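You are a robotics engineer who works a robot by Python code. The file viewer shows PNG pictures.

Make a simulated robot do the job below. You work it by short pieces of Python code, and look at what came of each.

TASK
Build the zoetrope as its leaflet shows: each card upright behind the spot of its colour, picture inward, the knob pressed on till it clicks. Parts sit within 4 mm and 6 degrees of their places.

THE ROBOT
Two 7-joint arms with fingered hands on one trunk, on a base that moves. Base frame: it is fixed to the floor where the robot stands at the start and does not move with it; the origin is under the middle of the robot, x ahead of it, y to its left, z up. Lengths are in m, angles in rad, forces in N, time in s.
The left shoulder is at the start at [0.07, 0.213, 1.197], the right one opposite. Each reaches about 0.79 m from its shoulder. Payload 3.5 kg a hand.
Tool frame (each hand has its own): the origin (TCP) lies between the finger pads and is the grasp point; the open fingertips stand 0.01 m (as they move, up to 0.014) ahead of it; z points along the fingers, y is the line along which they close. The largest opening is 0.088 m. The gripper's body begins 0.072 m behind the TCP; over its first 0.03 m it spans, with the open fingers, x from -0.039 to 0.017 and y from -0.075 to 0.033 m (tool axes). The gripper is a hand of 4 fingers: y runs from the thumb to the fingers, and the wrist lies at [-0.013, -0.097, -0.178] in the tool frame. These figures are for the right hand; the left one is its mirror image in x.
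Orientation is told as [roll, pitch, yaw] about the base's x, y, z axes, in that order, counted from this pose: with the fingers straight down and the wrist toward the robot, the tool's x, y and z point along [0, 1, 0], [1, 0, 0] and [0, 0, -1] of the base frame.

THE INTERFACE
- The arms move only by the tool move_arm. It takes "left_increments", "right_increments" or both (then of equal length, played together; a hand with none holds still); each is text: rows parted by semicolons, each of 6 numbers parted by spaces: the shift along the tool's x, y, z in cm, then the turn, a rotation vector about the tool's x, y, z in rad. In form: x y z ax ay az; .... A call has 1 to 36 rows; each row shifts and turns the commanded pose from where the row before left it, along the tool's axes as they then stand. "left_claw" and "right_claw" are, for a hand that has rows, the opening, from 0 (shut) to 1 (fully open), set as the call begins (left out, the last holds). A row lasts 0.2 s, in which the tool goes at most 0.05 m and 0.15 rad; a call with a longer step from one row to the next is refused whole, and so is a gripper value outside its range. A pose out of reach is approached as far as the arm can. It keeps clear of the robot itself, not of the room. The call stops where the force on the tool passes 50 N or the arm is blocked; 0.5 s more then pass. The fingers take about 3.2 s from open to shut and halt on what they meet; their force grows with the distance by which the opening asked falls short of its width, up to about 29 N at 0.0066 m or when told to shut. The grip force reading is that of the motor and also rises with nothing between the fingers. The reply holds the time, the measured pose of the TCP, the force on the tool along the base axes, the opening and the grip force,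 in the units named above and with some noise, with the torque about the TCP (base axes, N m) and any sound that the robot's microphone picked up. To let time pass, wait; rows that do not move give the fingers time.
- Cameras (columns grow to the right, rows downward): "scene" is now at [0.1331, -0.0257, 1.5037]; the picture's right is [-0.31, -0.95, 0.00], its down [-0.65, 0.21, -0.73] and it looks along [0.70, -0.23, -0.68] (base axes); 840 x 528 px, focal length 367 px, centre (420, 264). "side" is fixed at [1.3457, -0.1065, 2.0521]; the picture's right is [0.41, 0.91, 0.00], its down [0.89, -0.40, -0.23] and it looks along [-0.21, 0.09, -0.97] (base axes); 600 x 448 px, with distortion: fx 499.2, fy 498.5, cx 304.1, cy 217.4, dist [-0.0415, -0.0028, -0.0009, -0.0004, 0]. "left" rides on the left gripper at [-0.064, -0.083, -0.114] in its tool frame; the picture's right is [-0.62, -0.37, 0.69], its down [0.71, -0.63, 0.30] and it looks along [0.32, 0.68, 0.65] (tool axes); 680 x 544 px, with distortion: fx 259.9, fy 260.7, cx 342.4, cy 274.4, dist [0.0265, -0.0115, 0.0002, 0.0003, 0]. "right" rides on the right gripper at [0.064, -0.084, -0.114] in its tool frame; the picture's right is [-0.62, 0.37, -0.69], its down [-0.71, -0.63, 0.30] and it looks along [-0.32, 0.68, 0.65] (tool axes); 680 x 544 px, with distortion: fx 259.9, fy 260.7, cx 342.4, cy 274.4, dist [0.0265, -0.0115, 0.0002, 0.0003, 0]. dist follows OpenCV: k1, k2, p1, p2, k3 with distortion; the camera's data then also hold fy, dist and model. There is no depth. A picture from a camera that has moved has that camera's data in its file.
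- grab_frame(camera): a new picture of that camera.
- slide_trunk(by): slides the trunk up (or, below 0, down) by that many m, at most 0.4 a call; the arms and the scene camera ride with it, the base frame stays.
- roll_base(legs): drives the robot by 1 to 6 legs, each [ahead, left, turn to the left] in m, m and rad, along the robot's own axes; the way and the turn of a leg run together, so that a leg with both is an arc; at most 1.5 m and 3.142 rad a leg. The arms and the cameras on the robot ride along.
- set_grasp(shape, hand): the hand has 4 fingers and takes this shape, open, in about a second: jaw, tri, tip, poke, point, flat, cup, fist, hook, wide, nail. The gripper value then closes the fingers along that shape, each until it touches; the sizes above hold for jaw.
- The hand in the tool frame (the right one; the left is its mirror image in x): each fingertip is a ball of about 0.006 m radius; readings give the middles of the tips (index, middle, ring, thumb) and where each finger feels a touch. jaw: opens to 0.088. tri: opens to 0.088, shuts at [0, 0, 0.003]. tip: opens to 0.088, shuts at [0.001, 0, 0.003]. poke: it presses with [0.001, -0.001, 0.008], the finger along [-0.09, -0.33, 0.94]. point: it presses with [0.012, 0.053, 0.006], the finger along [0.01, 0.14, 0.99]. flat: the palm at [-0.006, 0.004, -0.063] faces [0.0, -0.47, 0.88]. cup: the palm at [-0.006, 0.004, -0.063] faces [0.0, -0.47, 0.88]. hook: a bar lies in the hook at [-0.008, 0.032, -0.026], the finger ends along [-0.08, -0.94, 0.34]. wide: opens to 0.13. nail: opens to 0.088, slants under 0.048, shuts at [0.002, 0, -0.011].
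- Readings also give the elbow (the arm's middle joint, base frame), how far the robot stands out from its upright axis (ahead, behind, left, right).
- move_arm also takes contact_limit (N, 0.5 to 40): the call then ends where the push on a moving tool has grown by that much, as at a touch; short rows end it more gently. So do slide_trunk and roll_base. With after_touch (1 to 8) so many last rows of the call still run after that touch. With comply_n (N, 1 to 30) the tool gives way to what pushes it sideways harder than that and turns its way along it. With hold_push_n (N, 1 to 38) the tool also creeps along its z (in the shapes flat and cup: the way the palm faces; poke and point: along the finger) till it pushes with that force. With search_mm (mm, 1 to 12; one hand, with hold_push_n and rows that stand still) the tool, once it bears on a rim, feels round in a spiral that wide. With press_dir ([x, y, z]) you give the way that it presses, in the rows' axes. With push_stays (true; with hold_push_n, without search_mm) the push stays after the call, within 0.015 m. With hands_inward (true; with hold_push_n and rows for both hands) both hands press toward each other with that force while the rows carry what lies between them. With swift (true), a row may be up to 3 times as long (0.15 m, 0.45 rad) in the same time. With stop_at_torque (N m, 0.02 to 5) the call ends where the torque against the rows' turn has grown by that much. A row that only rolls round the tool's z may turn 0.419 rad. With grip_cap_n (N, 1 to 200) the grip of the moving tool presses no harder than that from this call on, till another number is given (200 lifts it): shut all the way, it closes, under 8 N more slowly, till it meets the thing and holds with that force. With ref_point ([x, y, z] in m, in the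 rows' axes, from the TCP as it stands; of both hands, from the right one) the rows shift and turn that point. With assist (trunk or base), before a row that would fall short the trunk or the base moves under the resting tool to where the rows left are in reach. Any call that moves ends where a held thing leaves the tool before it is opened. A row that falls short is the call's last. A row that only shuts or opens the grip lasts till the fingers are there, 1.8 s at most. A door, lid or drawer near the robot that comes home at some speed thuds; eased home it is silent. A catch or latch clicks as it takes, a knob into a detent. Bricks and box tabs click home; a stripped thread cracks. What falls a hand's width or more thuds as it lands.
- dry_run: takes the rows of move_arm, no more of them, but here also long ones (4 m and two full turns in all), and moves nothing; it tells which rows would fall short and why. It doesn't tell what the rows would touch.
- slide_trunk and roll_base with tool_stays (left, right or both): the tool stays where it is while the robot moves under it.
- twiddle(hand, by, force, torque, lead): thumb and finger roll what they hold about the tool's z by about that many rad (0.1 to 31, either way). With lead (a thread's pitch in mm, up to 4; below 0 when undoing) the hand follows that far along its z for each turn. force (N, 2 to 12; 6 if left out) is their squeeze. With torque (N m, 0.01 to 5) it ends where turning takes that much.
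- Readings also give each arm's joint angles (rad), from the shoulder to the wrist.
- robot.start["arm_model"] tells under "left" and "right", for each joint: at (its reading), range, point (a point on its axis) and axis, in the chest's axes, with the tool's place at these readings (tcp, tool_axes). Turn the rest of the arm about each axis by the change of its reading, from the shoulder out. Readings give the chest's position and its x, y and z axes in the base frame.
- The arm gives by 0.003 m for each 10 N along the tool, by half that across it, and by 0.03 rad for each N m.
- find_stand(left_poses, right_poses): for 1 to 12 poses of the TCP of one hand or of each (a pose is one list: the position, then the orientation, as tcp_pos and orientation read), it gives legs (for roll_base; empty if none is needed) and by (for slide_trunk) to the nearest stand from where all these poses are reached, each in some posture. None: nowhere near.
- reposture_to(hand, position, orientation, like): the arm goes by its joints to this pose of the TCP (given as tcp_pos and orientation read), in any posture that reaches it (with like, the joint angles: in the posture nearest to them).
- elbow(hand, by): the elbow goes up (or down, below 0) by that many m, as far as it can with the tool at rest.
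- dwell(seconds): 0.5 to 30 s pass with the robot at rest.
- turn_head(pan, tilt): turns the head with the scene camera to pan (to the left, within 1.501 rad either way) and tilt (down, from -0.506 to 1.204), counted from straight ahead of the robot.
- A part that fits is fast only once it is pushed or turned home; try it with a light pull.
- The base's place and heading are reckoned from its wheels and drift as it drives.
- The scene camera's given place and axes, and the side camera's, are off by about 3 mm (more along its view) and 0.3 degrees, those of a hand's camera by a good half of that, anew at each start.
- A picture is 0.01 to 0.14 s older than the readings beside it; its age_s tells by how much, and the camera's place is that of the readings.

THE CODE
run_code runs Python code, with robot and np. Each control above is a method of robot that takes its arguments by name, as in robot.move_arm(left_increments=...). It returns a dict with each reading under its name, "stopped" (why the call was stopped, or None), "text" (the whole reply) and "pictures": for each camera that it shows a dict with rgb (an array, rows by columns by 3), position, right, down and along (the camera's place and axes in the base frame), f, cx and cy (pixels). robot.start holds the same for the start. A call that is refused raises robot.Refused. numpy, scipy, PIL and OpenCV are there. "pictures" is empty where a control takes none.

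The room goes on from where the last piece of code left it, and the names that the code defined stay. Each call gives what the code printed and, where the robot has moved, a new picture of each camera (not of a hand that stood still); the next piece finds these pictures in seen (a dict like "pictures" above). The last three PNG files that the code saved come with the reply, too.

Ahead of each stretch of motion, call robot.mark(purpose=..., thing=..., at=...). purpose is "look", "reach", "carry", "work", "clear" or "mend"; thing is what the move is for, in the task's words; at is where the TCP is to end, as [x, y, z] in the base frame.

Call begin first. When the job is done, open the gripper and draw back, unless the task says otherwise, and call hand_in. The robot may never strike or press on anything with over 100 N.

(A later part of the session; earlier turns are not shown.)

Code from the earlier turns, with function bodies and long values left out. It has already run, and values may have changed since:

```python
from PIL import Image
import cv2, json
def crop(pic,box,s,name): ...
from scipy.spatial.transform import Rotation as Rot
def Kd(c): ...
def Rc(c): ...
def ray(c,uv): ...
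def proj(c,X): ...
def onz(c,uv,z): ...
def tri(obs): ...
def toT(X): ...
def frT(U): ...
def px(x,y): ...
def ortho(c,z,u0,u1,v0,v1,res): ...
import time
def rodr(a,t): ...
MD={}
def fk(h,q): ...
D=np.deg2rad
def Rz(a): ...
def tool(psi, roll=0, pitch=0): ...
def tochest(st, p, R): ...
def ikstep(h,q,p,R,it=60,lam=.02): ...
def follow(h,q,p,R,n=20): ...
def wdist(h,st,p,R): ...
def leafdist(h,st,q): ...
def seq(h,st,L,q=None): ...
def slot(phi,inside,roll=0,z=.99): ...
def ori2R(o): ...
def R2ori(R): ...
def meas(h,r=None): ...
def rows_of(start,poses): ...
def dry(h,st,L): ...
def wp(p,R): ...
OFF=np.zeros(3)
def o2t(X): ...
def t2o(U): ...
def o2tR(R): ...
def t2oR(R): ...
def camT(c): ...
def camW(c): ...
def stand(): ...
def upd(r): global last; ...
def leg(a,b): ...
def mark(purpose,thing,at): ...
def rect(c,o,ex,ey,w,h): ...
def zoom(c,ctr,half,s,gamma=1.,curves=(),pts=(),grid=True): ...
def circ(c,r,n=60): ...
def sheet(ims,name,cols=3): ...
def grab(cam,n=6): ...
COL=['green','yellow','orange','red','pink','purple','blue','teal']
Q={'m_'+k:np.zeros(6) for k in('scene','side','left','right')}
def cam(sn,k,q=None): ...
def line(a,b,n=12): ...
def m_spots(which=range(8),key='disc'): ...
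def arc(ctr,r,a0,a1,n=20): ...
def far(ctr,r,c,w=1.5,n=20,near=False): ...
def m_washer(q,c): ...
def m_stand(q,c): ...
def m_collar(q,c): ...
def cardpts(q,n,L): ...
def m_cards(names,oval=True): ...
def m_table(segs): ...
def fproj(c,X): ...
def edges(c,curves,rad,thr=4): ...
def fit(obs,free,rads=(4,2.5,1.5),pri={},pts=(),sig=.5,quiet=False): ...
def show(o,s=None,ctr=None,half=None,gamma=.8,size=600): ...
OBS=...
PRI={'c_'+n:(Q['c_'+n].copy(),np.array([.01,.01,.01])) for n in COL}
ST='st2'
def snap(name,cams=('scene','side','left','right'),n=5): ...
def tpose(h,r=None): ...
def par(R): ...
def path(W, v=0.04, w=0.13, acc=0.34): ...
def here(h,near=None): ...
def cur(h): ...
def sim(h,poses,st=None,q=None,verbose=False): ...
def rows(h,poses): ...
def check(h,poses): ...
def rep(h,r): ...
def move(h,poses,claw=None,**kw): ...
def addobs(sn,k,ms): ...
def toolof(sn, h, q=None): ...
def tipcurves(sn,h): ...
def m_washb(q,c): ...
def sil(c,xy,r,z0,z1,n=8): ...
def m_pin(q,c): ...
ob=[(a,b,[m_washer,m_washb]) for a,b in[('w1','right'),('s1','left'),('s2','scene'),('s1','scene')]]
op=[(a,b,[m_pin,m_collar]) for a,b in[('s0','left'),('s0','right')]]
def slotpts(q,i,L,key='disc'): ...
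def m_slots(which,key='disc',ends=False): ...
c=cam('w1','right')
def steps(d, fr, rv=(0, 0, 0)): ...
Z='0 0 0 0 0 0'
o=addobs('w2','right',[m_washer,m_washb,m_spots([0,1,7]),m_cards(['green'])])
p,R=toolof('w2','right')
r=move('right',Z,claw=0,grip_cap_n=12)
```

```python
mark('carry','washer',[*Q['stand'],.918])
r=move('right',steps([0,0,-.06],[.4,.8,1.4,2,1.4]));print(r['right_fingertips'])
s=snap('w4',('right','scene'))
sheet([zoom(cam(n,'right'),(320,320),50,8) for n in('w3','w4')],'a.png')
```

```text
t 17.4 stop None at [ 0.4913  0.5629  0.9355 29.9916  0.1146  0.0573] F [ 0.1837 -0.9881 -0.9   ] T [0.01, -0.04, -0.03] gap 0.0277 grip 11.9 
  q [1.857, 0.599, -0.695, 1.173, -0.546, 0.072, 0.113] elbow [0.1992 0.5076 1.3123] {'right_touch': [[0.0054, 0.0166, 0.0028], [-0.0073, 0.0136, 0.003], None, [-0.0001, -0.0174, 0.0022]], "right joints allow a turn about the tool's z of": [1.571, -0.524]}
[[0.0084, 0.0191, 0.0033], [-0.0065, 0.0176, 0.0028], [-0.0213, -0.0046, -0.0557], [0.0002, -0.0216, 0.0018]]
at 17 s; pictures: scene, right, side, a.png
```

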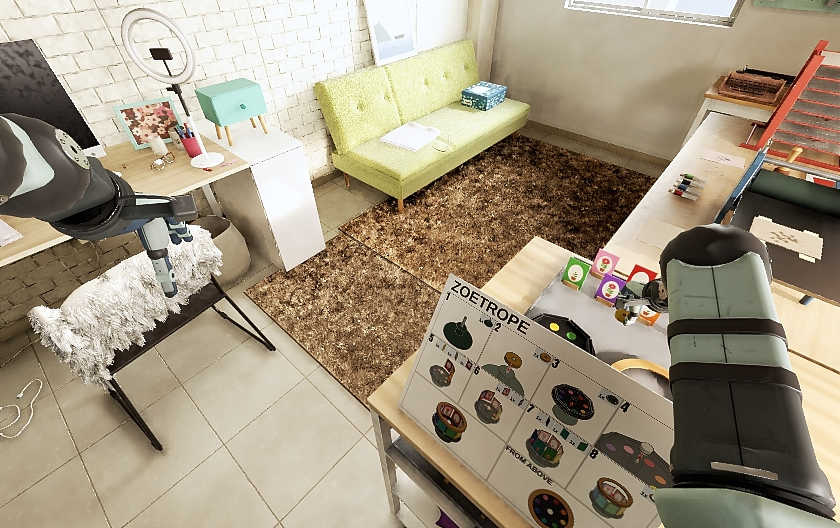

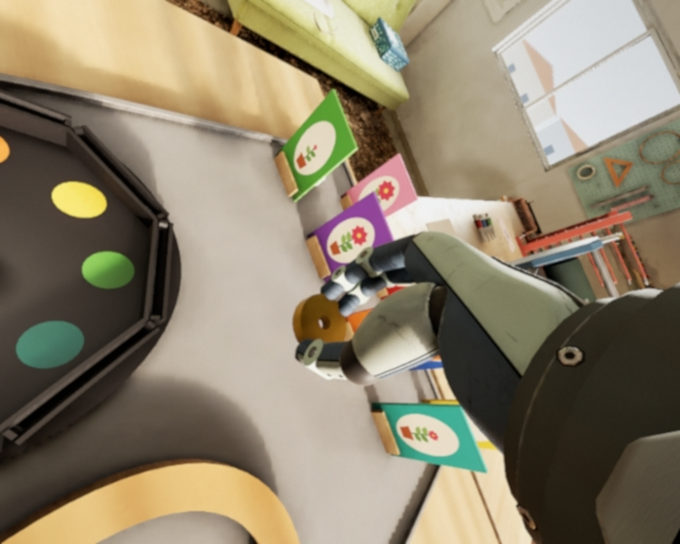

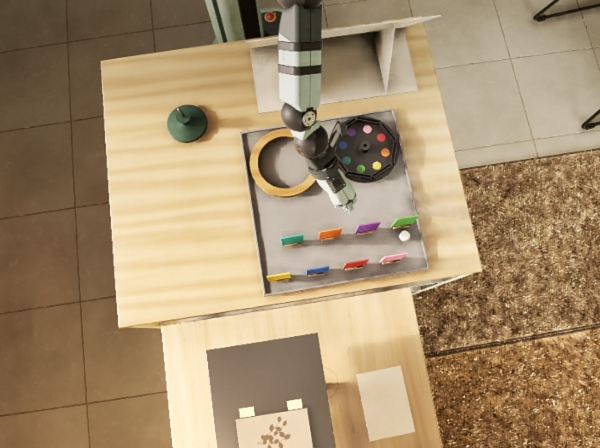

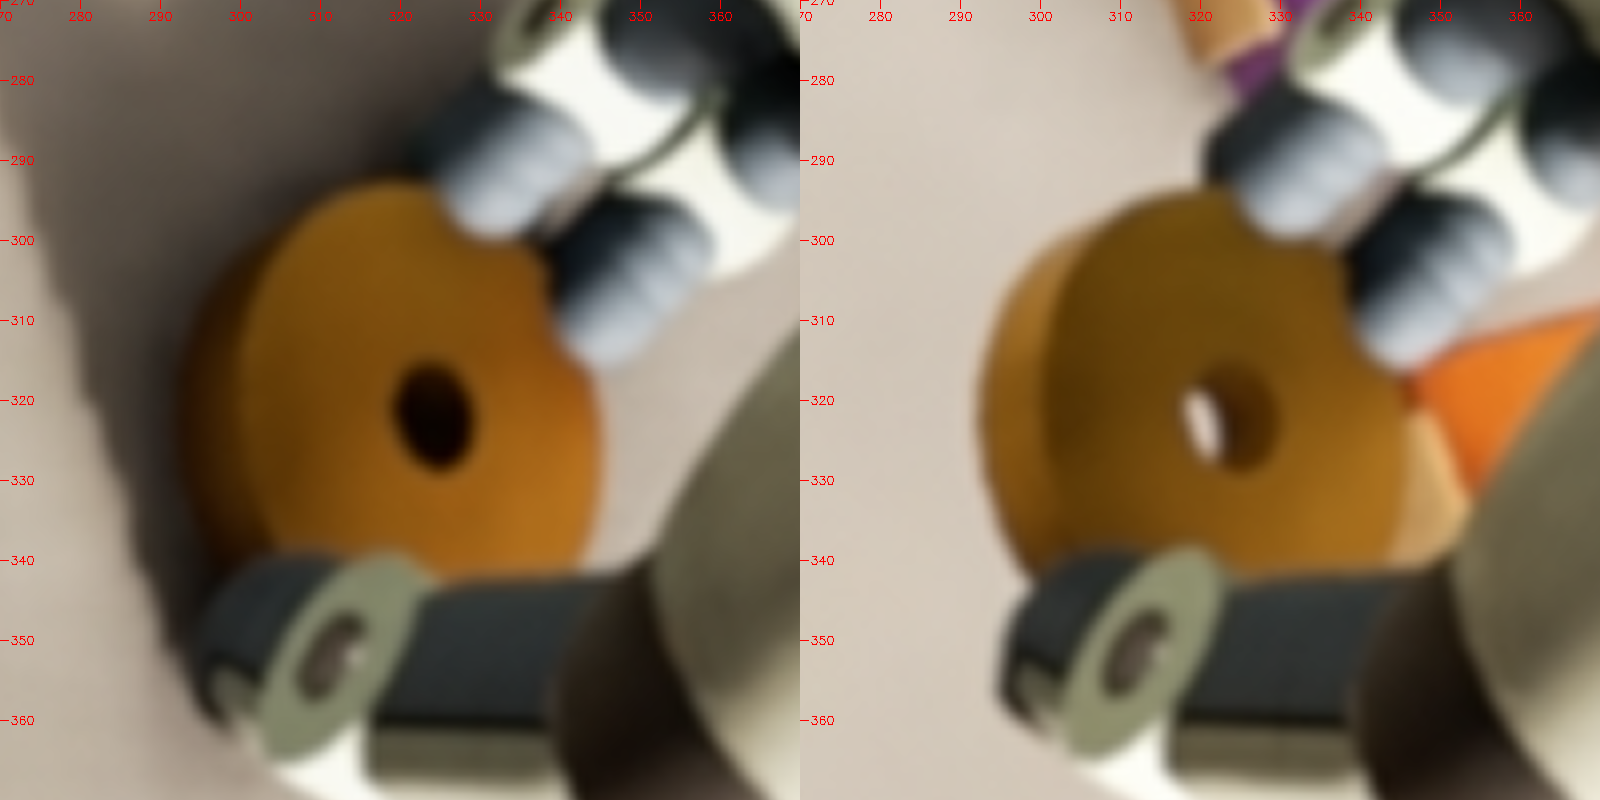

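```python
h0=here('right');sx,sy=Q['stand']
ps=path([h0,[h0[0]-.01,h0[1]-.01,1.04,30],[.38,.25,1.05,8],[sx,sy,1.04,0],[sx,sy,.992,0]]);q=check('right',ps)
r=move('right',ps)
s=snap('w5',('right','scene','side'))
```

```text
rows 16 err 0.0001 margin 0.24 wd 0.295 leaflet(up,fore,wrist,hand,cam) [0.187 0.17  0.195 0.189 0.118] q [ 2.71  0.99 -1.95  2.26 -1.21  0.42 -0.87] elbow [0.179 0.307 1.398]
every row is in reach
t 21.5 stop None at [ 0.2203  0.2097  0.9911  0.1975 -0.1719 -0.1146] F [-0.2918  0.6441 -0.4   ] T [-0.02, 0.02, 0.04] gap 0.0277 grip 12.1 
  q [2.728, 1.018, -1.99, 2.248, -1.244, 0.41, -0.897] elbow [0.1789 0.3058 1.3925] {'right_touch': [[0.0049, 0.0161, 0.0025], [-0.0069, 0.0136, 0.0023], None, [-0.001, -0.0179, 0.0018]], "right joints allow a turn about the tool's z of": [3.491, -1.047]}
at 22 s; pictures: scene, right, side
```

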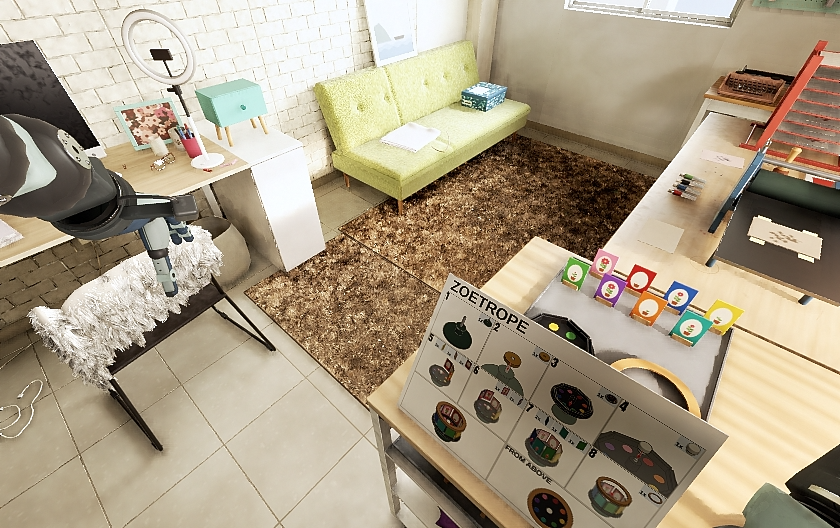

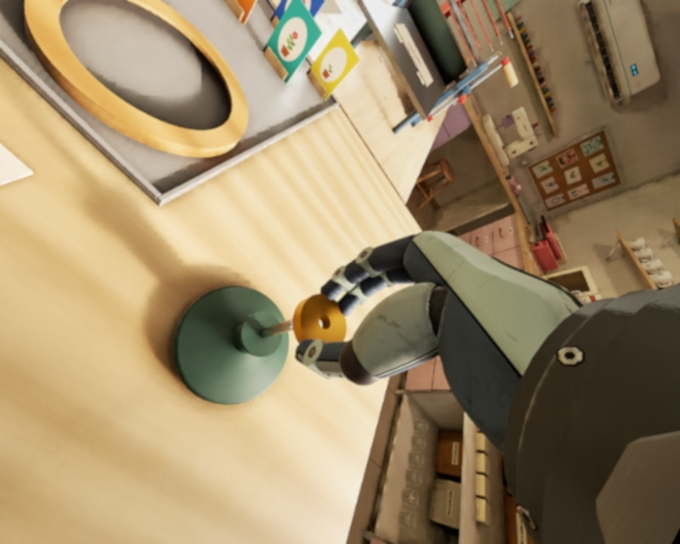

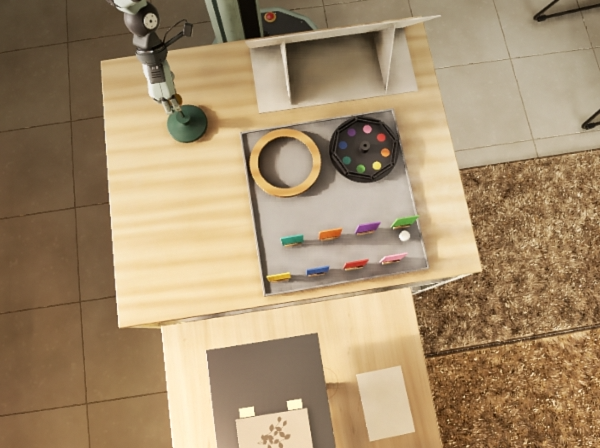

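```python
def m_pins(q,c): return sil(c,q['stand'],q['pin'][0],.915,.947)
o=addobs('w5','right',[m_stand,m_collar,m_pins,m_cards(['teal','yellow']),m_table([('r',.15,.45),('b',.01,.1)])])
o2=addobs('w5','scene',[m_spots([0,1]),m_cards(COL),m_table([('l',.6,.95)])])
o3=addobs('w4','right',[m_spots([0,1,7]),m_cards(['green','teal']),m_table([('l',.55,.95)])])
fit([o],['e_w5right'],rads=(5,2.5))
def allfree(): return [k for k in Q if k not in('st0','slot','discr','held') and not k.startswith('x_')]
t=time.time();fit(OBS,allfree(),pri={**PRI,'pin':(Q['pin'].copy(),np.array([.001,.0001]))},rads=(2.5,1.5),quiet=True);print(time.time()-t)
for k in('st2','washer','wash_r','disc','spot','stand','collar','foot','pin','cardsz','oval','table','m_right','m_side','e_w1right','e_w2right','e_w4right','e_w5right'):print(k,Q[k])
OFF[:]=Q[ST]
p,R=toolof('w2','right');w0=R.T@(Q['washer']-p);print('w2',w0)
def heldT(sn,h,q,key='held'):
    p,R=toolof(sn,h,q);x=q[key];return p+R@x[:3],R@cv2.Rodrigues(x[3:6])[0]
def m_held(sn,h,curves,key='held'):
    def f(q,c):
        p,R=heldT(sn,h,q,key);return [C@R.T+p for C in curves]
    return f
Q['held']=np.r_[w0+[0,-.0015,0],0,0,0];rw,rh=Q['wash_r']
cw=[circ([0,0,0],rh,21),arc([0,0,0],rw,D(-60),D(35)),arc([0,0,0],rw,D(140),D(200),12),arc([0,0,.008],rw,D(-70),D(10))]
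for sn in('w3','w4','w5'):
    oh=(sn,'right',[m_held(sn,'right',cw)])
    fit([oh],['held'],rads=(3,1.5),pri={'held':(np.r_[w0,0,0,0],np.array([.01,.01,.0006,.05,.05,.001]))})
p,R=toolof('w5','right');pt=R.T@(np.r_[Q['stand'],Q['pin'][1]]-p)
wb=Q['held'][:3]+cv2.Rodrigues(Q['held'][3:])[0]@[0,0,.008]
print('pin top in tool',pt,'washer bottom',wb,'diff',pt-wb,par(R))
c=cam('w5','right');Image.fromarray(zoom(c,(265,335),95,7,curves=oh[2][0](Q,c)+m_stand(Q,c)+m_collar(Q,c)+m_pin(Q,c))).save('a.png')
Image.fromarray(zoom(c,(295,325),55,10)).save('b.png')
```

```text
w5/right:196,0.28
e_w5right [-0.0018  0.002  -0.0019 -0.0021 -0.001  -0.0017] +- [0.0001 0.0002 0.0003 0.0008 0.0007 0.0003]
31.16075301170349
st2 [0.0092 0.0053 0.0065]
washer [0.4891 0.5624 0.8725]
wash_r [0.0177 0.0038]
disc [ 0.3599  0.6482  0.8712 -0.3323]
spot [0.054  0.0106]
stand [0.2216 0.2124]
collar [0.9081 0.018 ]
foot [0.8678 0.0516]
pin [0.0036 0.9517]
cardsz [0.0253 0.865  0.9509]
oval [0.0184 0.0286 0.9122]
table [ 0.0029 -0.0018  0.7056  0.8793  0.8596  0.0021]
m_right [-0.0001  0.0022 -0.004  -0.0006  0.0023 -0.0017]
m_side [ 0.0017 -0.0053 -0.0043 -0.0086 -0.0008  0.001 ]
e_w1right [ 0.0007  0.0002  0.0012  0.0005 -0.0002 -0.0003]
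e_w2right [-0.0001  0.0001  0.0002  0.      0.0012 -0.0002]
e_w4right [-0.0007 -0.0003 -0.001   0.0008  0.0002  0.0007]
e_w5right [-0.0001  0.0007 -0.0009 -0.0013 -0.0003 -0.0005]
w2 [-0.0005  0.      0.0029]
w3/right:70,0.12
held [-0.0012 -0.0018  0.0025 -0.01   -0.0077 -0.    ] +- [0.0002 0.0003 0.0004 0.0171 0.0115 0.001 ]
w4/right:70,0.13
held [-0.0015 -0.0012  0.0028 -0.0271 -0.0217  0.    ] +- [0.0002 0.0003 0.0004 0.0188 0.0122 0.001 ]
w5/right:70,0.11
held [-0.0017 -0.0012  0.003  -0.0234 -0.0182  0.    ] +- [0.0002 0.0003 0.0004 0.0194 0.0122 0.001 ]
pin top in tool [0.0003 0.0043 0.0387] washer bottom [-0.0018 -0.001   0.011 ] diff [0.0021 0.0053 0.0277] [ 0.029  -0.2489 -0.1493]
at 22 s; pictures: a.png, b.png
```

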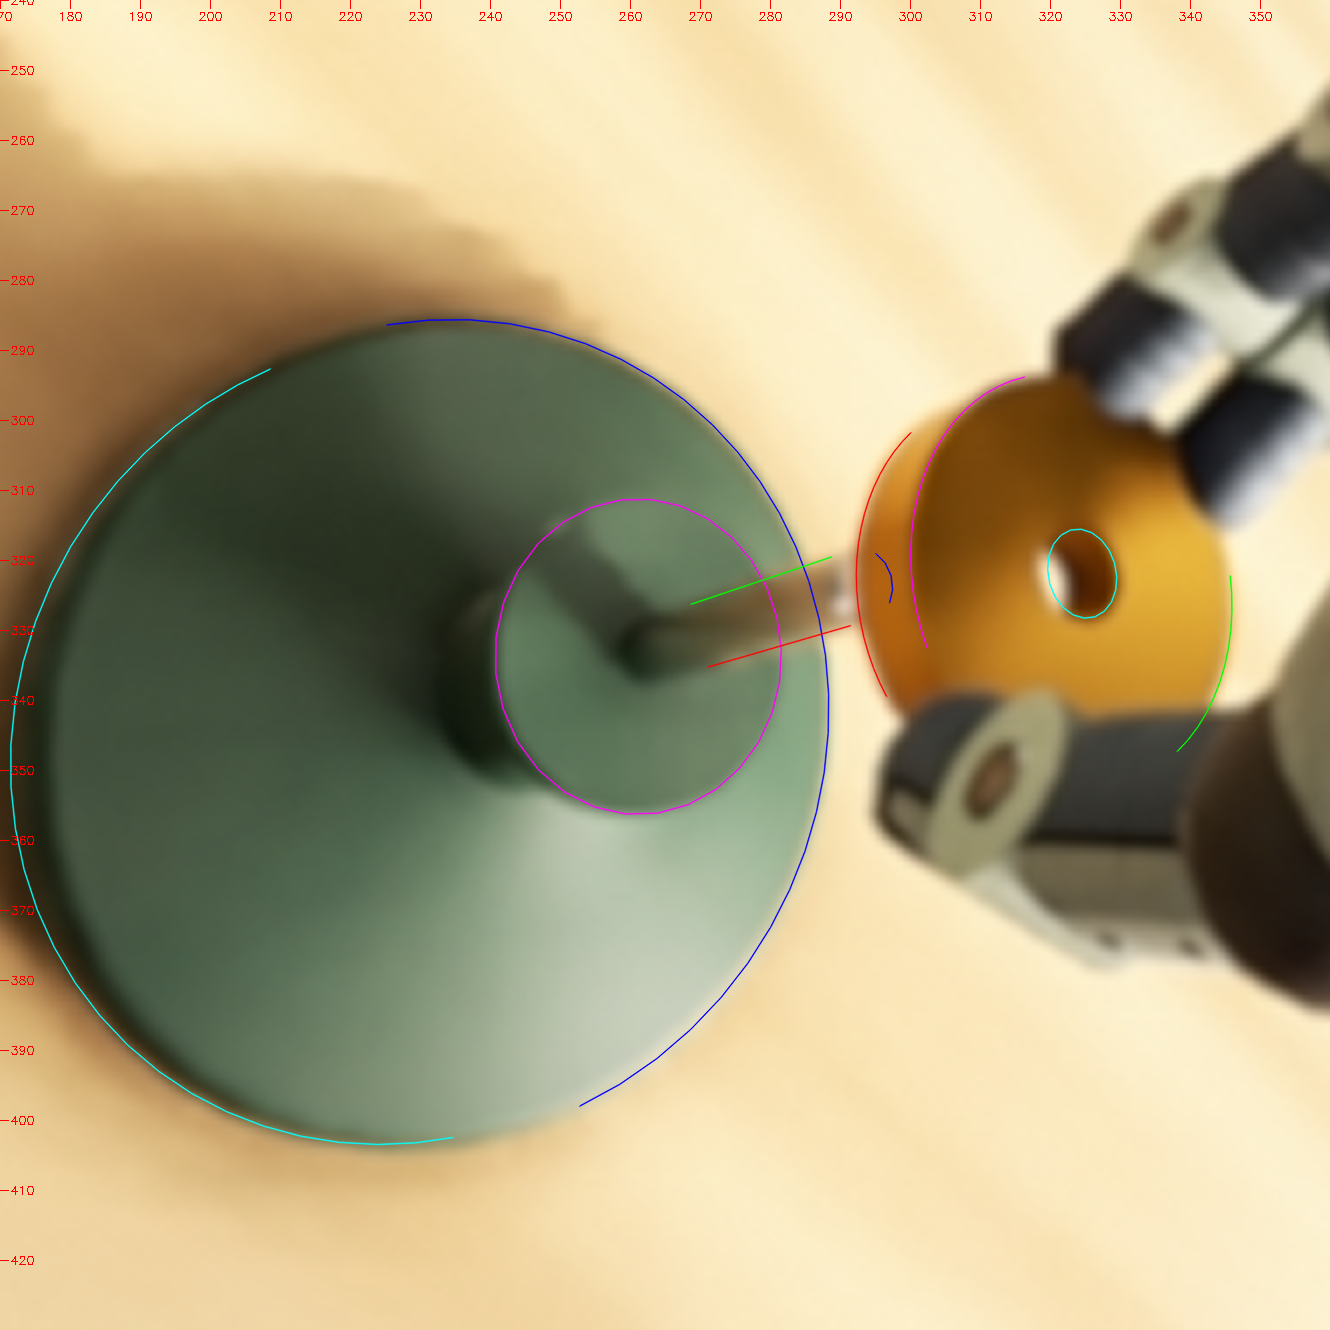

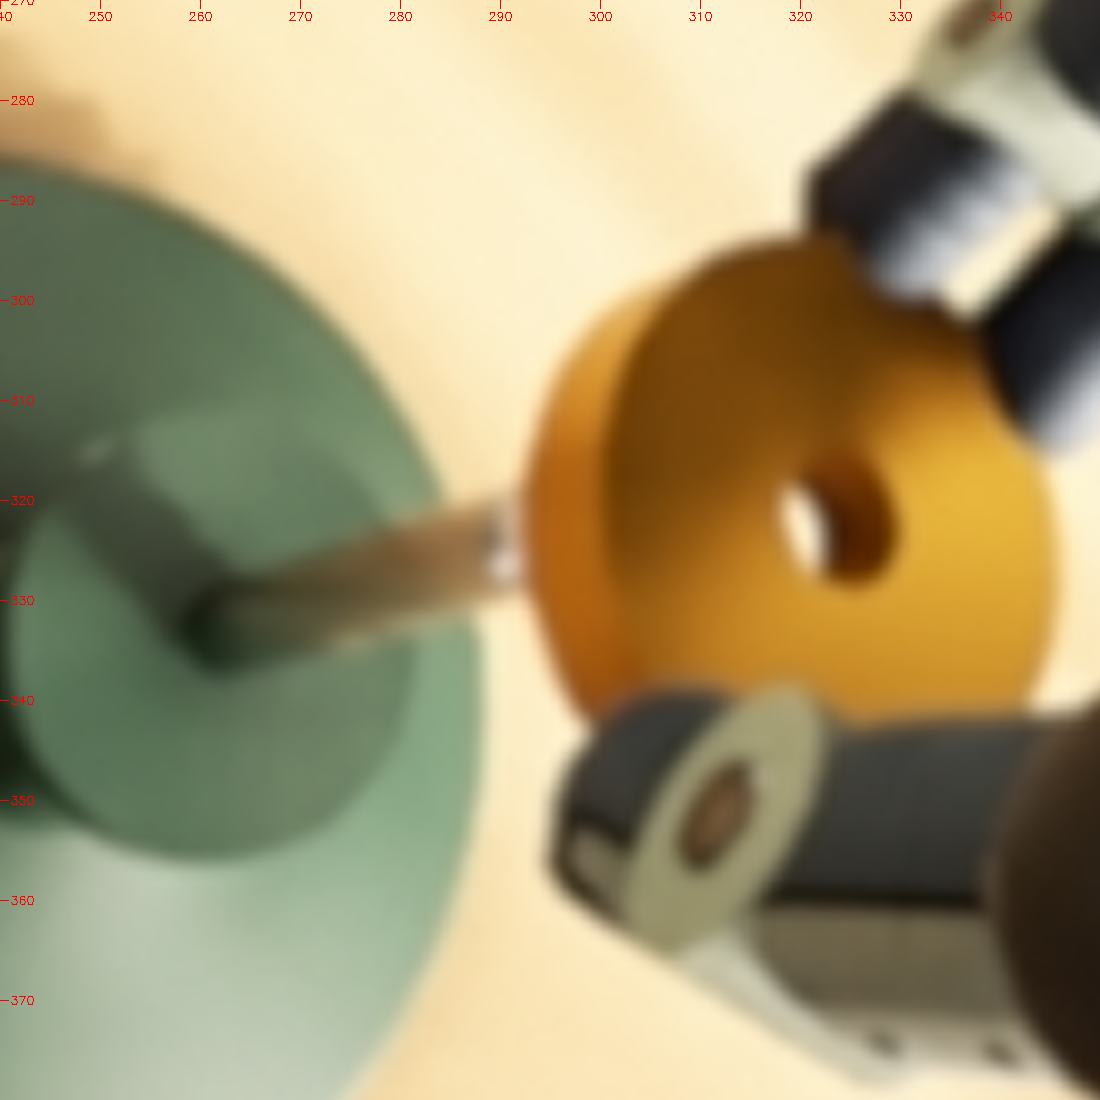

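```python
r=move('right',steps([.0021,.0053,.0225],[1,2,1]))
s=snap('w6',('right',))
o=addobs('w6','right',[m_stand,m_collar,m_cards(['teal','yellow']),m_table([('r',.15,.4),('b',.01,.1)])])
fit([o],['e_w6right'],rads=(5,2.5,1.5))
oh=('w6','right',[m_held('w6','right',cw)])
fit([oh],['held'],rads=(3,1.5),pri={'held':(np.r_[w0,0,0,0],np.array([.01,.01,.0006,.05,.05,.001]))})
p,R=toolof('w6','right');pt=R.T@(np.r_[Q['stand'],Q['pin'][1]]-p)
wb=Q['held'][:3]+cv2.Rodrigues(Q['held'][3:])[0]@[0,0,.008]
print('pin top in tool',pt,'washer bottom',wb,'diff',pt-wb,par(R))
```

```text
t 22.6 stop None at [ 0.2222  0.2132  0.9692  0.0846 -0.2865 -0.1146] F [ 0.0556 -0.1921 -0.9   ] T [0.01, -0.03, 0.0] gap 0.0277 grip 12.3 
  q [2.655, 1.075, -1.89, 2.204, -1.239, 0.471, -0.873] elbow [0.1861 0.3071 1.3745] {'right_touch': [[0.0044, 0.0164, 0.0023], [-0.0075, 0.0141, 0.0034], None, [0.0001, -0.0184, 0.002]], "right joints allow a turn about the tool's z of": [3.491, -3.316]}
w6/right:162,0.21
e_w6right [ 0.0002  0.0013 -0.0007 -0.001  -0.0005 -0.0008] +- [0.0001 0.0002 0.0003 0.0007 0.0006 0.0004]
w6/right:67,0.11
held [-0.0017 -0.0013  0.0029 -0.0214 -0.0166 -0.    ] +- [0.0002 0.0003 0.0004 0.0195 0.012  0.001 ]
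pin top in tool [-0.0017 -0.0012  0.0173] washer bottom [-0.0018 -0.0011  0.0109] diff [ 0.0001 -0.0002  0.0064] [ 0.0269 -0.3139 -0.1235]
at 23 s; pictures: scene, right, side
```

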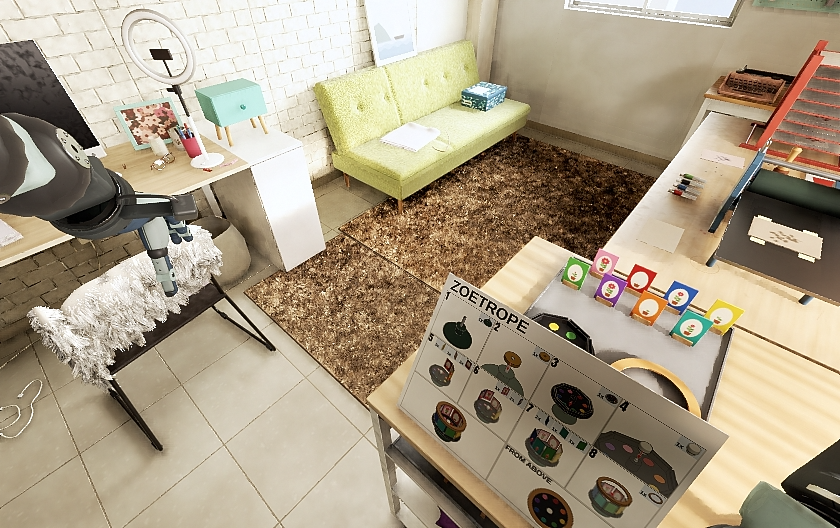

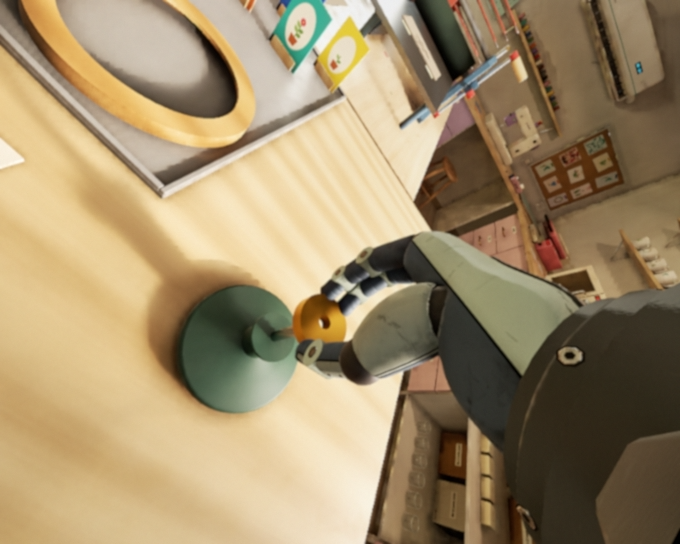

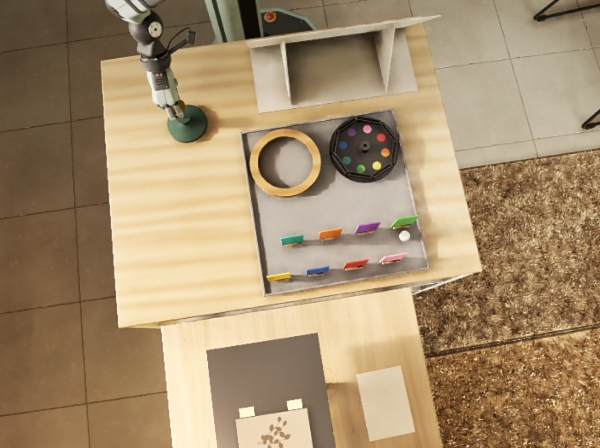

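```python
dn=R.T@[0,0,-1.]
r=move('right',steps(dn*.053,[3,2,2,2,2,3,5,5,5,5,5,4,3,2,2,1.5,1.5]),contact_limit=3.5)
s=snap('w7',('right',))
Image.fromarray(zoom(cam('w7','right'),(295,325),65,10)).save('a.png')
```

```text
t 26.6 stop stopped in row 17 (right hand): the force on the tool changed by as much as was asked; the commanded pose now lies on the row's line, as far along as the tool got at [ 0.2242  0.2136  0.9191  0.0846 -0.2865 -0.1146] F [-0.0706  0.6042  1.3   ] T [0.0, 0.0, -0.03] gap 0.0282 grip 10.4 
  q [2.599, 1.225, -1.74, 2.098, -1.183, 0.579, -0.866] elbow [0.1926 0.2858 1.3321] {'right_touch': [[0.006, 0.0146, 0.0024], [-0.007, 0.0139, 0.0033], None, [-0.0002, -0.0178, 0.0014]], "right joints allow a turn about the tool's z of": [3.491, -3.316], 'stopped in row 17 (right hand)': "the force on the tool changed by as much as was asked; the commanded pose now lies on the row's line, as far along as the tool got"}
at 27 s; pictures: scene, right, side, a.png
```

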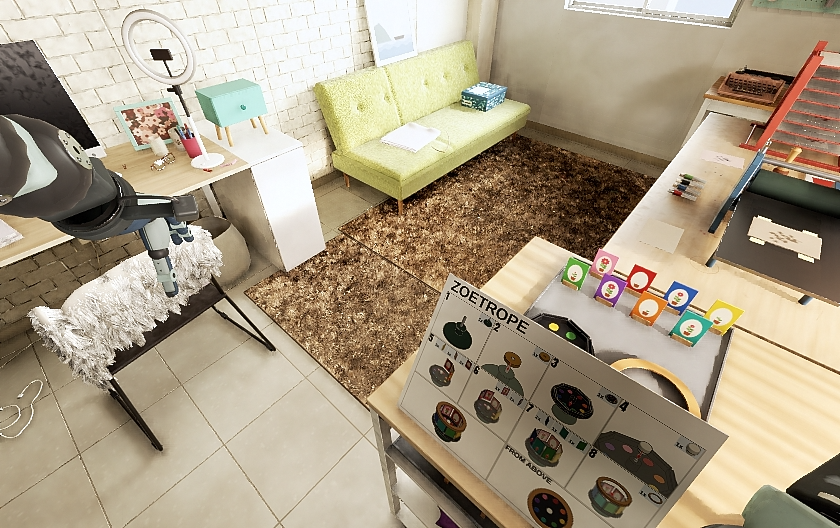

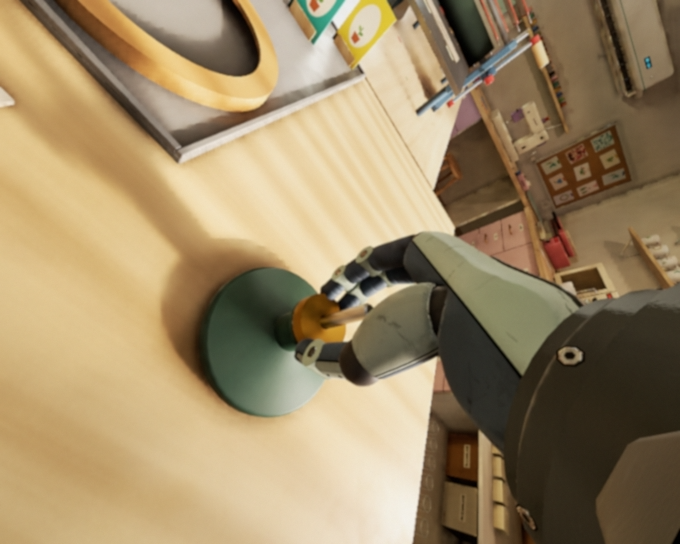

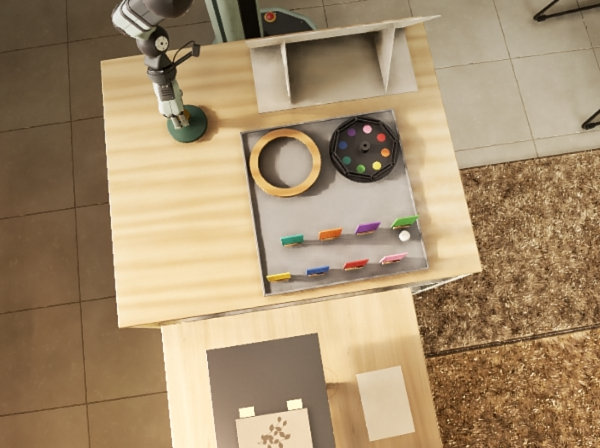

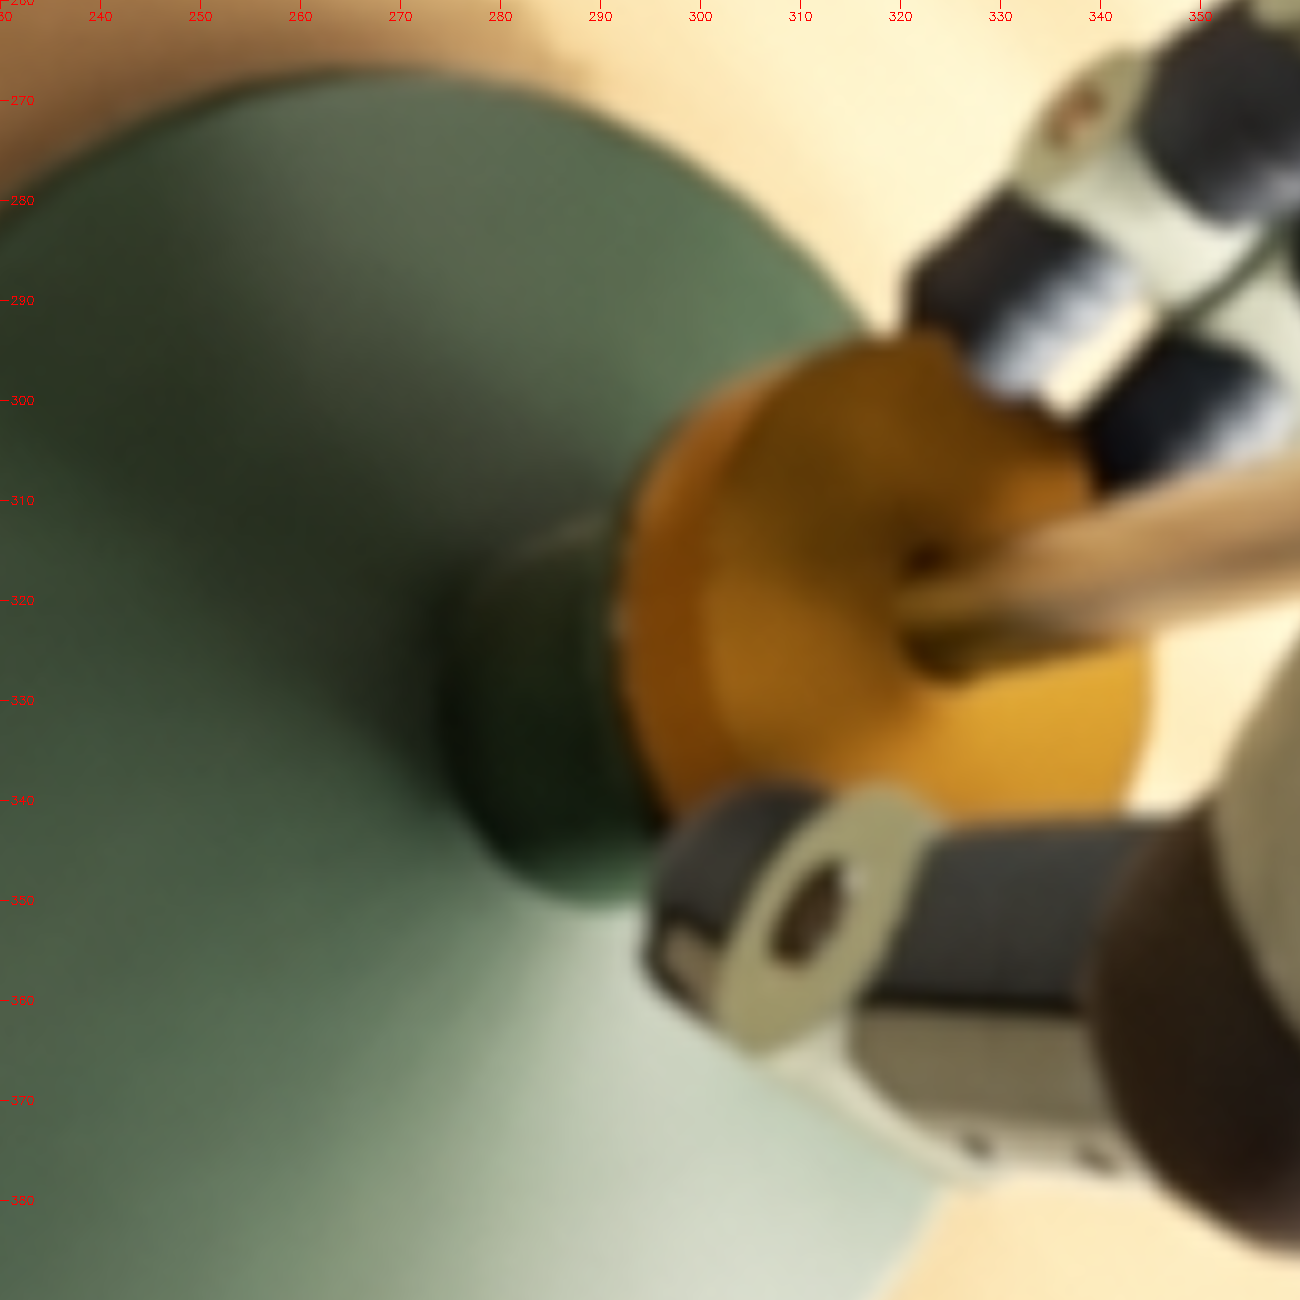

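```python
fit([('w1','right',[m_slots([0,1,7])])],['slot'],rads=(.01,),quiet=True) if 0 else None
Q['slot']=np.array([.0745,.0018,.013,.026])
os_=[(a,'right',[m_slots(w_,ends=e)]) for a,w_,e in[('w1',[0,1,2,7],True),('w2',[0,7],True),('w4',[0,1,7],True),('s2',[3,4,5,6],False)]]
fit(os_,['slot'],rads=(2.5,1.5,1.2))
Q['hub']=np.array([.011,.022,.0038])
def m_hub(q,c,key='disc'):
    d=q[key][:3]+[0,0,q['hub'][1]];return [circ(d,q['hub'][0],25),circ(d,q['hub'][2],13)]
oh=[('s2','right',[m_hub]),('s0','side',[m_hub])];fit(oh,['hub'],rads=(2,1.2))
sheet([show(o,gamma=.55) for o in os_+oh],'a.png')
import io,contextlib
def qsim(h,W,st,q):
    ps=path(W,v=.05,w=.15,acc=1);we=0;mg=9;cl=9
    for p,R in ps:
        q,e=ikstep(h,q,*tochest(st,p,R),it=25);we=max(we,e);mg=min(mg,np.minimum(q-MD[h]['rng'][:,0],MD[h]['rng'][:,1]-q).min())
    return q,we,mg
SX,SY=Q['stand']
def slotpose(psi,inside,roll,z):
    phi=D(psi if inside else psi+180);return [SX+.0745*np.cos(phi),SY+.0745*np.sin(phi),z,psi,roll]
def scan(h,st,pick,inside,psis):
    s=1 if h=='left' else -1
    p0=Rz(D(st[2]))@MD[h]['tcp']+[st[0],st[1],st[3]];up=list(pick);up[2]=1.1
    q,e,m=qsim(h,[[*p0,st[2]],up,pick],st,MD[h]['at'].copy())
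    q,e2=ikstep(h,q,*tochest(st,pick[:3],tool(*pick[3:])))
    out=f'pick e {e:.3f}/{e2:.3f} q {np.round(q,2)} wd {wdist(h,st,pick[:3],tool(*pick[3:])):.3f}\n   '
    for a in psis:
        q2,e,m=qsim(h,[pick,up,slotpose(a,inside,pick[4],1.12),slotpose(a,inside,pick[4],.995)],st,q)
        out+=f'{a}:'+(f'{m:.2f} ' if e<.001 else f'X{e*1000:.0f} ')
    print(out)
A=range(-60,300,30)
for st in[(.55,-.3,160,1.2),(.62,-.3,160,1.26)]:
    print('R',st)
    scan('right',st,[.651,.394,.94,0,0],1,A);scan('right',st,[.649,.483,.94,0,0],1,A);scan('right',st,[.568,.52,.94,0,15],1,A);scan('right',st,[.647,.565,.94,0,27],1,A);scan('right',st,[.57,.436,.94,180,0],0,A)
st=(.94,-.19,182,1.17);print('R2',tool(0,20)[:,2])
scan('right',st,[.647,.57,.94,180,-10],0,A);scan('right',st,[.647,.655,.94,180,-33],0,A);scan('right',st,[.566,.608,.94,180,-27],0,A)
```

```text
w1/right:72,0.19 w2/right:47,0.27 w4/right:69,0.23 s2/right:80,0.72
slot [0.0749 0.0022 0.0114 0.0265] +- [0.     0.     0.0001 0.    ]
s2/right:36,0.10 s0/side:38,0.14
hub [0.0121 0.0235 0.003 ] +- [0.0002 0.0004 0.0002]
R (0.55, -0.3, 160, 1.2)
pick e 0.000/0.000 q [ 2.08  0.64 -1.1   1.52 -0.07 -0.67  1.73] wd 0.465
   -60:0.10 -30:0.17 0:0.29 30:0.16 60:0.08 90:0.08 120:0.11 150:0.14 180:0.17 210:0.22 240:0.11 270:0.04 
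pick e 0.000/0.000 q [ 1.92  0.9  -0.94  0.92 -0.01 -1.    1.68] wd 0.553
   -60:0.08 -30:0.34 0:0.33 30:0.19 60:0.12 90:0.11 120:0.16 150:0.22 180:0.27 210:0.23 240:0.06 270:0.04 
pick e 0.000/0.000 q [ 1.83  0.75 -0.86  0.92  0.04 -0.88  1.93] wd 0.553
   -60:0.07 -30:0.19 0:0.19 30:0.07 60:0.07 90:0.17 120:0.30 150:0.38 180:0.32 210:0.11 240:0.05 270:0.05 
pick e 0.000/0.000 q [ 1.8   0.93 -0.81  0.84  0.15 -0.64  1.89] wd 0.560
   -60:0.18 -30:0.19 0:0.13 30:0.06 60:0.12 90:0.30 120:0.41 150:0.36 180:0.29 210:0.08 240:0.05 270:0.04 
pick e 0.000/0.000 q [ 2.93  1.59 -1.19  0.34 -1.3  -1.11 -0.69] wd 0.543
   -60:X27 -30:X27 0:X28 30:X29 60:X28 90:X27 120:X40 150:X35 180:X25 210:X15 240:X9 270:X3 
R (0.62, -0.3, 160, 1.26)
pick e 0.000/0.000 q [ 1.87  0.59 -0.89  1.41 -0.11 -0.72  1.95] wd 0.486
   -60:0.07 -30:0.09 0:0.38 30:0.24 60:0.15 90:0.12 120:0.13 150:0.13 180:0.14 210:0.18 240:0.08 270:0.04 
pick e 0.000/0.000 q [ 1.63  0.86 -0.69  0.73 -0.04 -1.09  1.87] wd 0.570
   -60:0.07 -30:0.28 0:0.40 30:0.26 60:0.18 90:0.15 120:0.18 150:0.21 180:0.24 210:0.25 240:0.04 270:0.05 
pick e 0.000/0.000 q [ 1.5   0.75 -0.62  0.56  0.03 -1.06  2.1 ] wd 0.581
   -60:0.05 -30:0.19 0:0.25 30:0.14 60:0.11 90:0.18 120:0.29 150:0.36 180:0.35 210:0.13 240:0.04 270:0.04 
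pick e 0.000/0.000 q [ 1.44  0.87 -0.59  0.58  0.12 -0.79  2.09] wd 0.580
   -60:X12 -30:0.24 0:0.18 30:0.13 60:0.16 90:0.30 120:0.46 150:0.57 180:0.29 210:0.11 240:X10 270:X6 
pick e 0.000/0.000 q [ 2.26  1.4  -0.56  0.81 -0.81 -0.83 -1.15] wd 0.546
   -60:X87 -30:X61 0:X53 30:0.06 60:0.05 90:0.08 120:0.05 150:0.17 180:0.18 210:0.15 240:0.15 270:X28 
R2 [ 0.      0.342  -0.9397]
pick e 0.000/0.000 q [ 2.71  1.28 -1.23  0.74 -0.89 -0.57 -0.78] wd 0.548
   -60:X257 -30:X275 0:X211 30:X172 60:X114 90:X55 120:0.19 150:0.19 180:0.18 210:0.16 240:X32 270:X106 
pick e 0.000/0.000 q [ 2.43  1.36 -0.97  0.58 -0.7  -0.34 -1.05] wd 0.567
   -60:X365 -30:X199 0:X228 30:X220 60:X162 90:X103 120:X30 150:0.12 180:0.17 210:0.38 240:0.32 270:X55 
pick e 0.000/0.000 q [ 2.12  1.16 -0.83  0.66 -0.74 -0.27 -0.78] wd 0.560
   -60:X359 -30:X208 0:X219 30:X190 60:X147 90:X89 120:X20 150:0.16 180:0.25 210:0.50 240:0.26 270:X64
at 27 s; pictures: a.png
```

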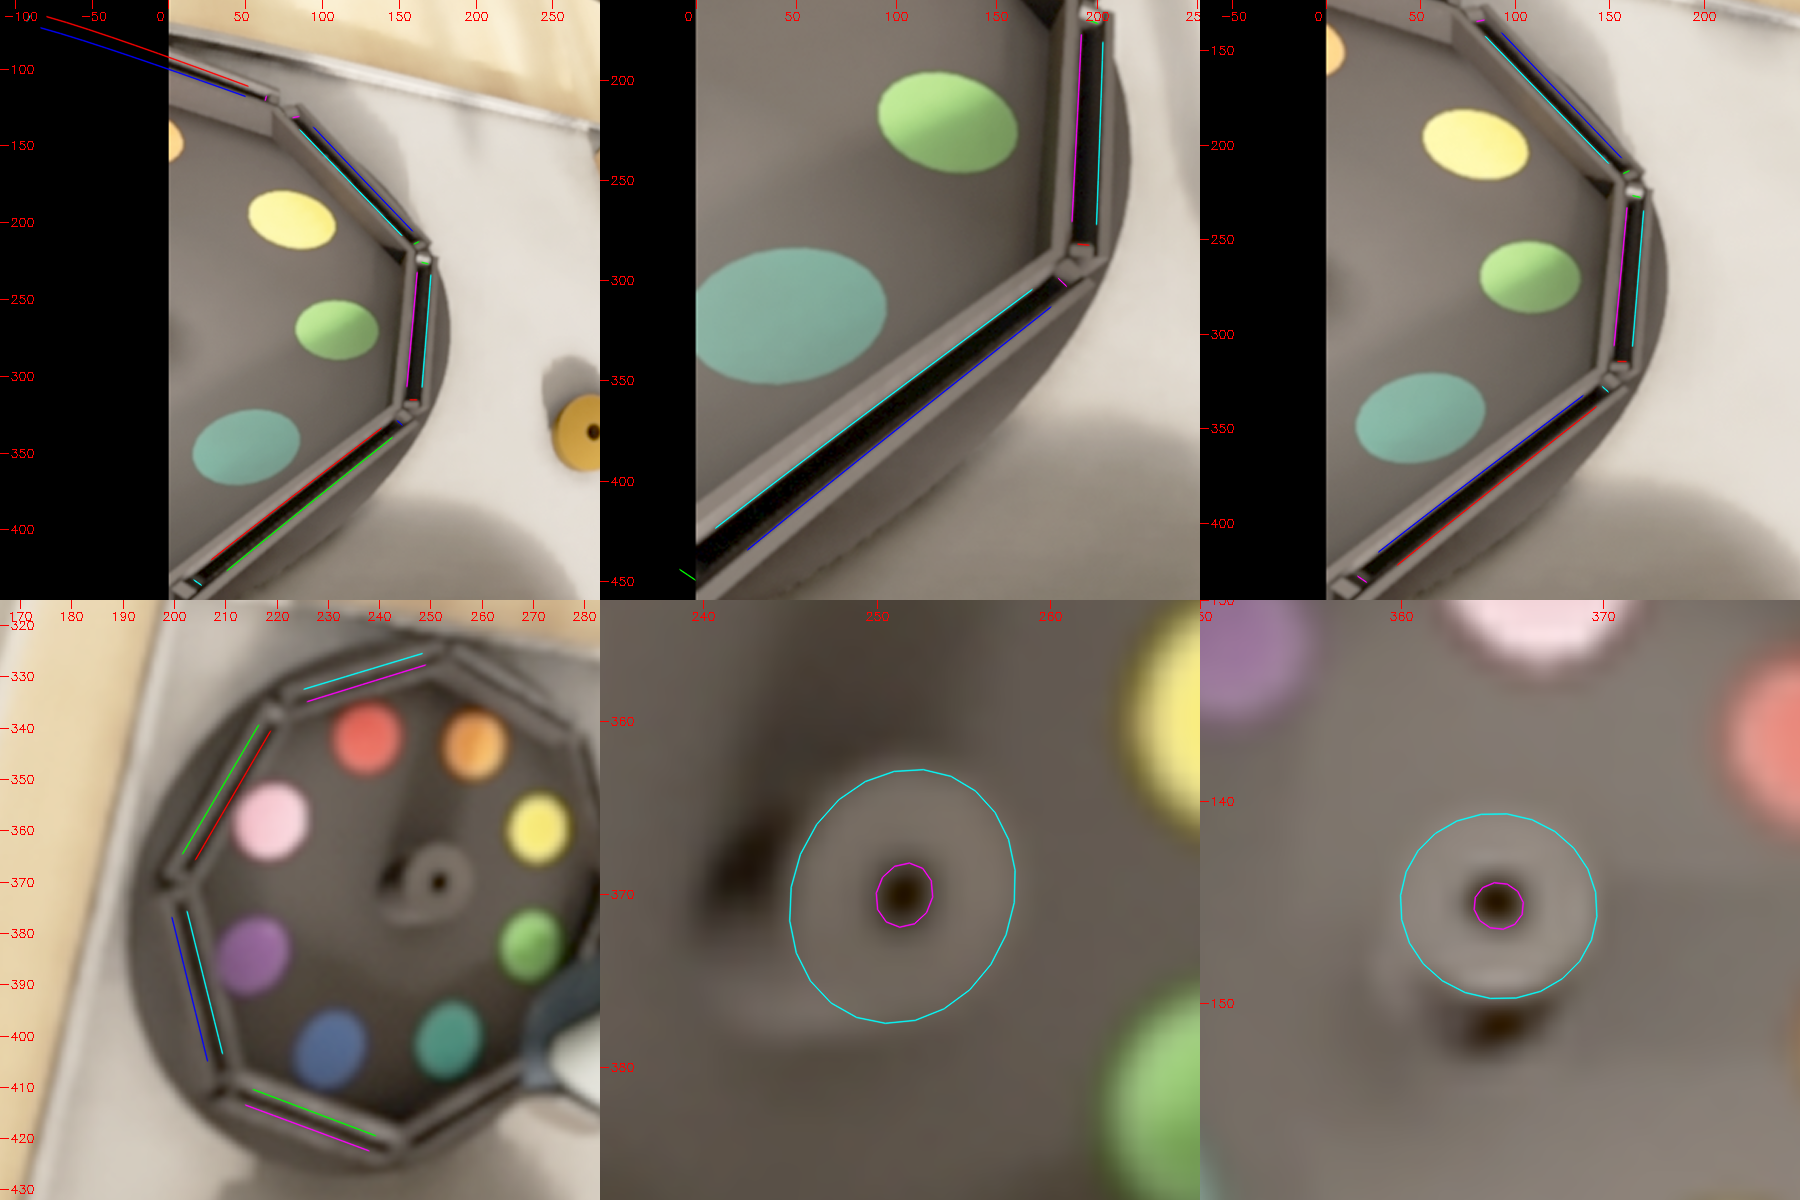

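```python
h0=here('right');d=Q['disc']
ps=path([h0,[SX,SY,1.04,0],[.40,.28,1.07,45],[.40,.56,1.06,100],[d[0],d[1],1.02,112],[d[0],d[1],.945,112]]);q=check('right',ps)
q=sim('right',path([[d[0],d[1],.945,112],[d[0],d[1],.888,112]]),q=q)
q=sim('right',path([[d[0],d[1],.888,112],[d[0],d[1],1.02,112],[.41,.55,1.06,90],[.42,.25,1.07,0],[SX,SY,1.07,-48],[SX,SY,1.01,-48]]),q=q)
q=sim('right',path([[SX,SY,1.01,-48],[SX,SY,.94,-48]]),q=q)
print(np.array([p for p,R in ps[:5]]))
```

```text
rows 22 err 0.0002 margin 0.10 wd 0.527 leaflet(up,fore,wrist,hand,cam) [0.14  0.141 0.2   0.189 0.121] q [ 1.68  0.7  -0.47  0.75 -1.27 -0.45 -0.78] elbow [0.211 0.486 1.265]
every row is in reach
rows 4 err 0.0002 margin 0.21 wd 0.546 leaflet(up,fore,wrist,hand,cam) [0.086 0.086 0.23  0.227 0.173] q [ 1.4   0.77 -0.15  0.51 -1.18 -0.55 -0.8 ] elbow [0.209 0.468 1.204]
rows 27 err 0.0002 margin 0.09 wd 0.263 leaflet(up,fore,wrist,hand,cam) [0.099 0.099 0.14  0.138 0.089] q [ 2.28  0.59 -1.44  2.41 -0.45  0.55  0.57] elbow [0.18  0.456 1.413]
rows 4 err 0.0002 margin 0.12 wd 0.292 leaflet(up,fore,wrist,hand,cam) [0.211 0.112 0.111 0.124 0.09 ] q [ 2.11  0.77 -1.13  2.3  -0.25  0.7   0.76] elbow [0.208 0.436 1.357]
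[[0.2242 0.2135 0.9321]
 [0.2261 0.2142 0.958 ]
 [0.2351 0.2176 0.9949]
 [0.2546 0.2249 1.0266]
 [0.2822 0.2354 1.0464]]
at 27 s; pictures: scene, side
```

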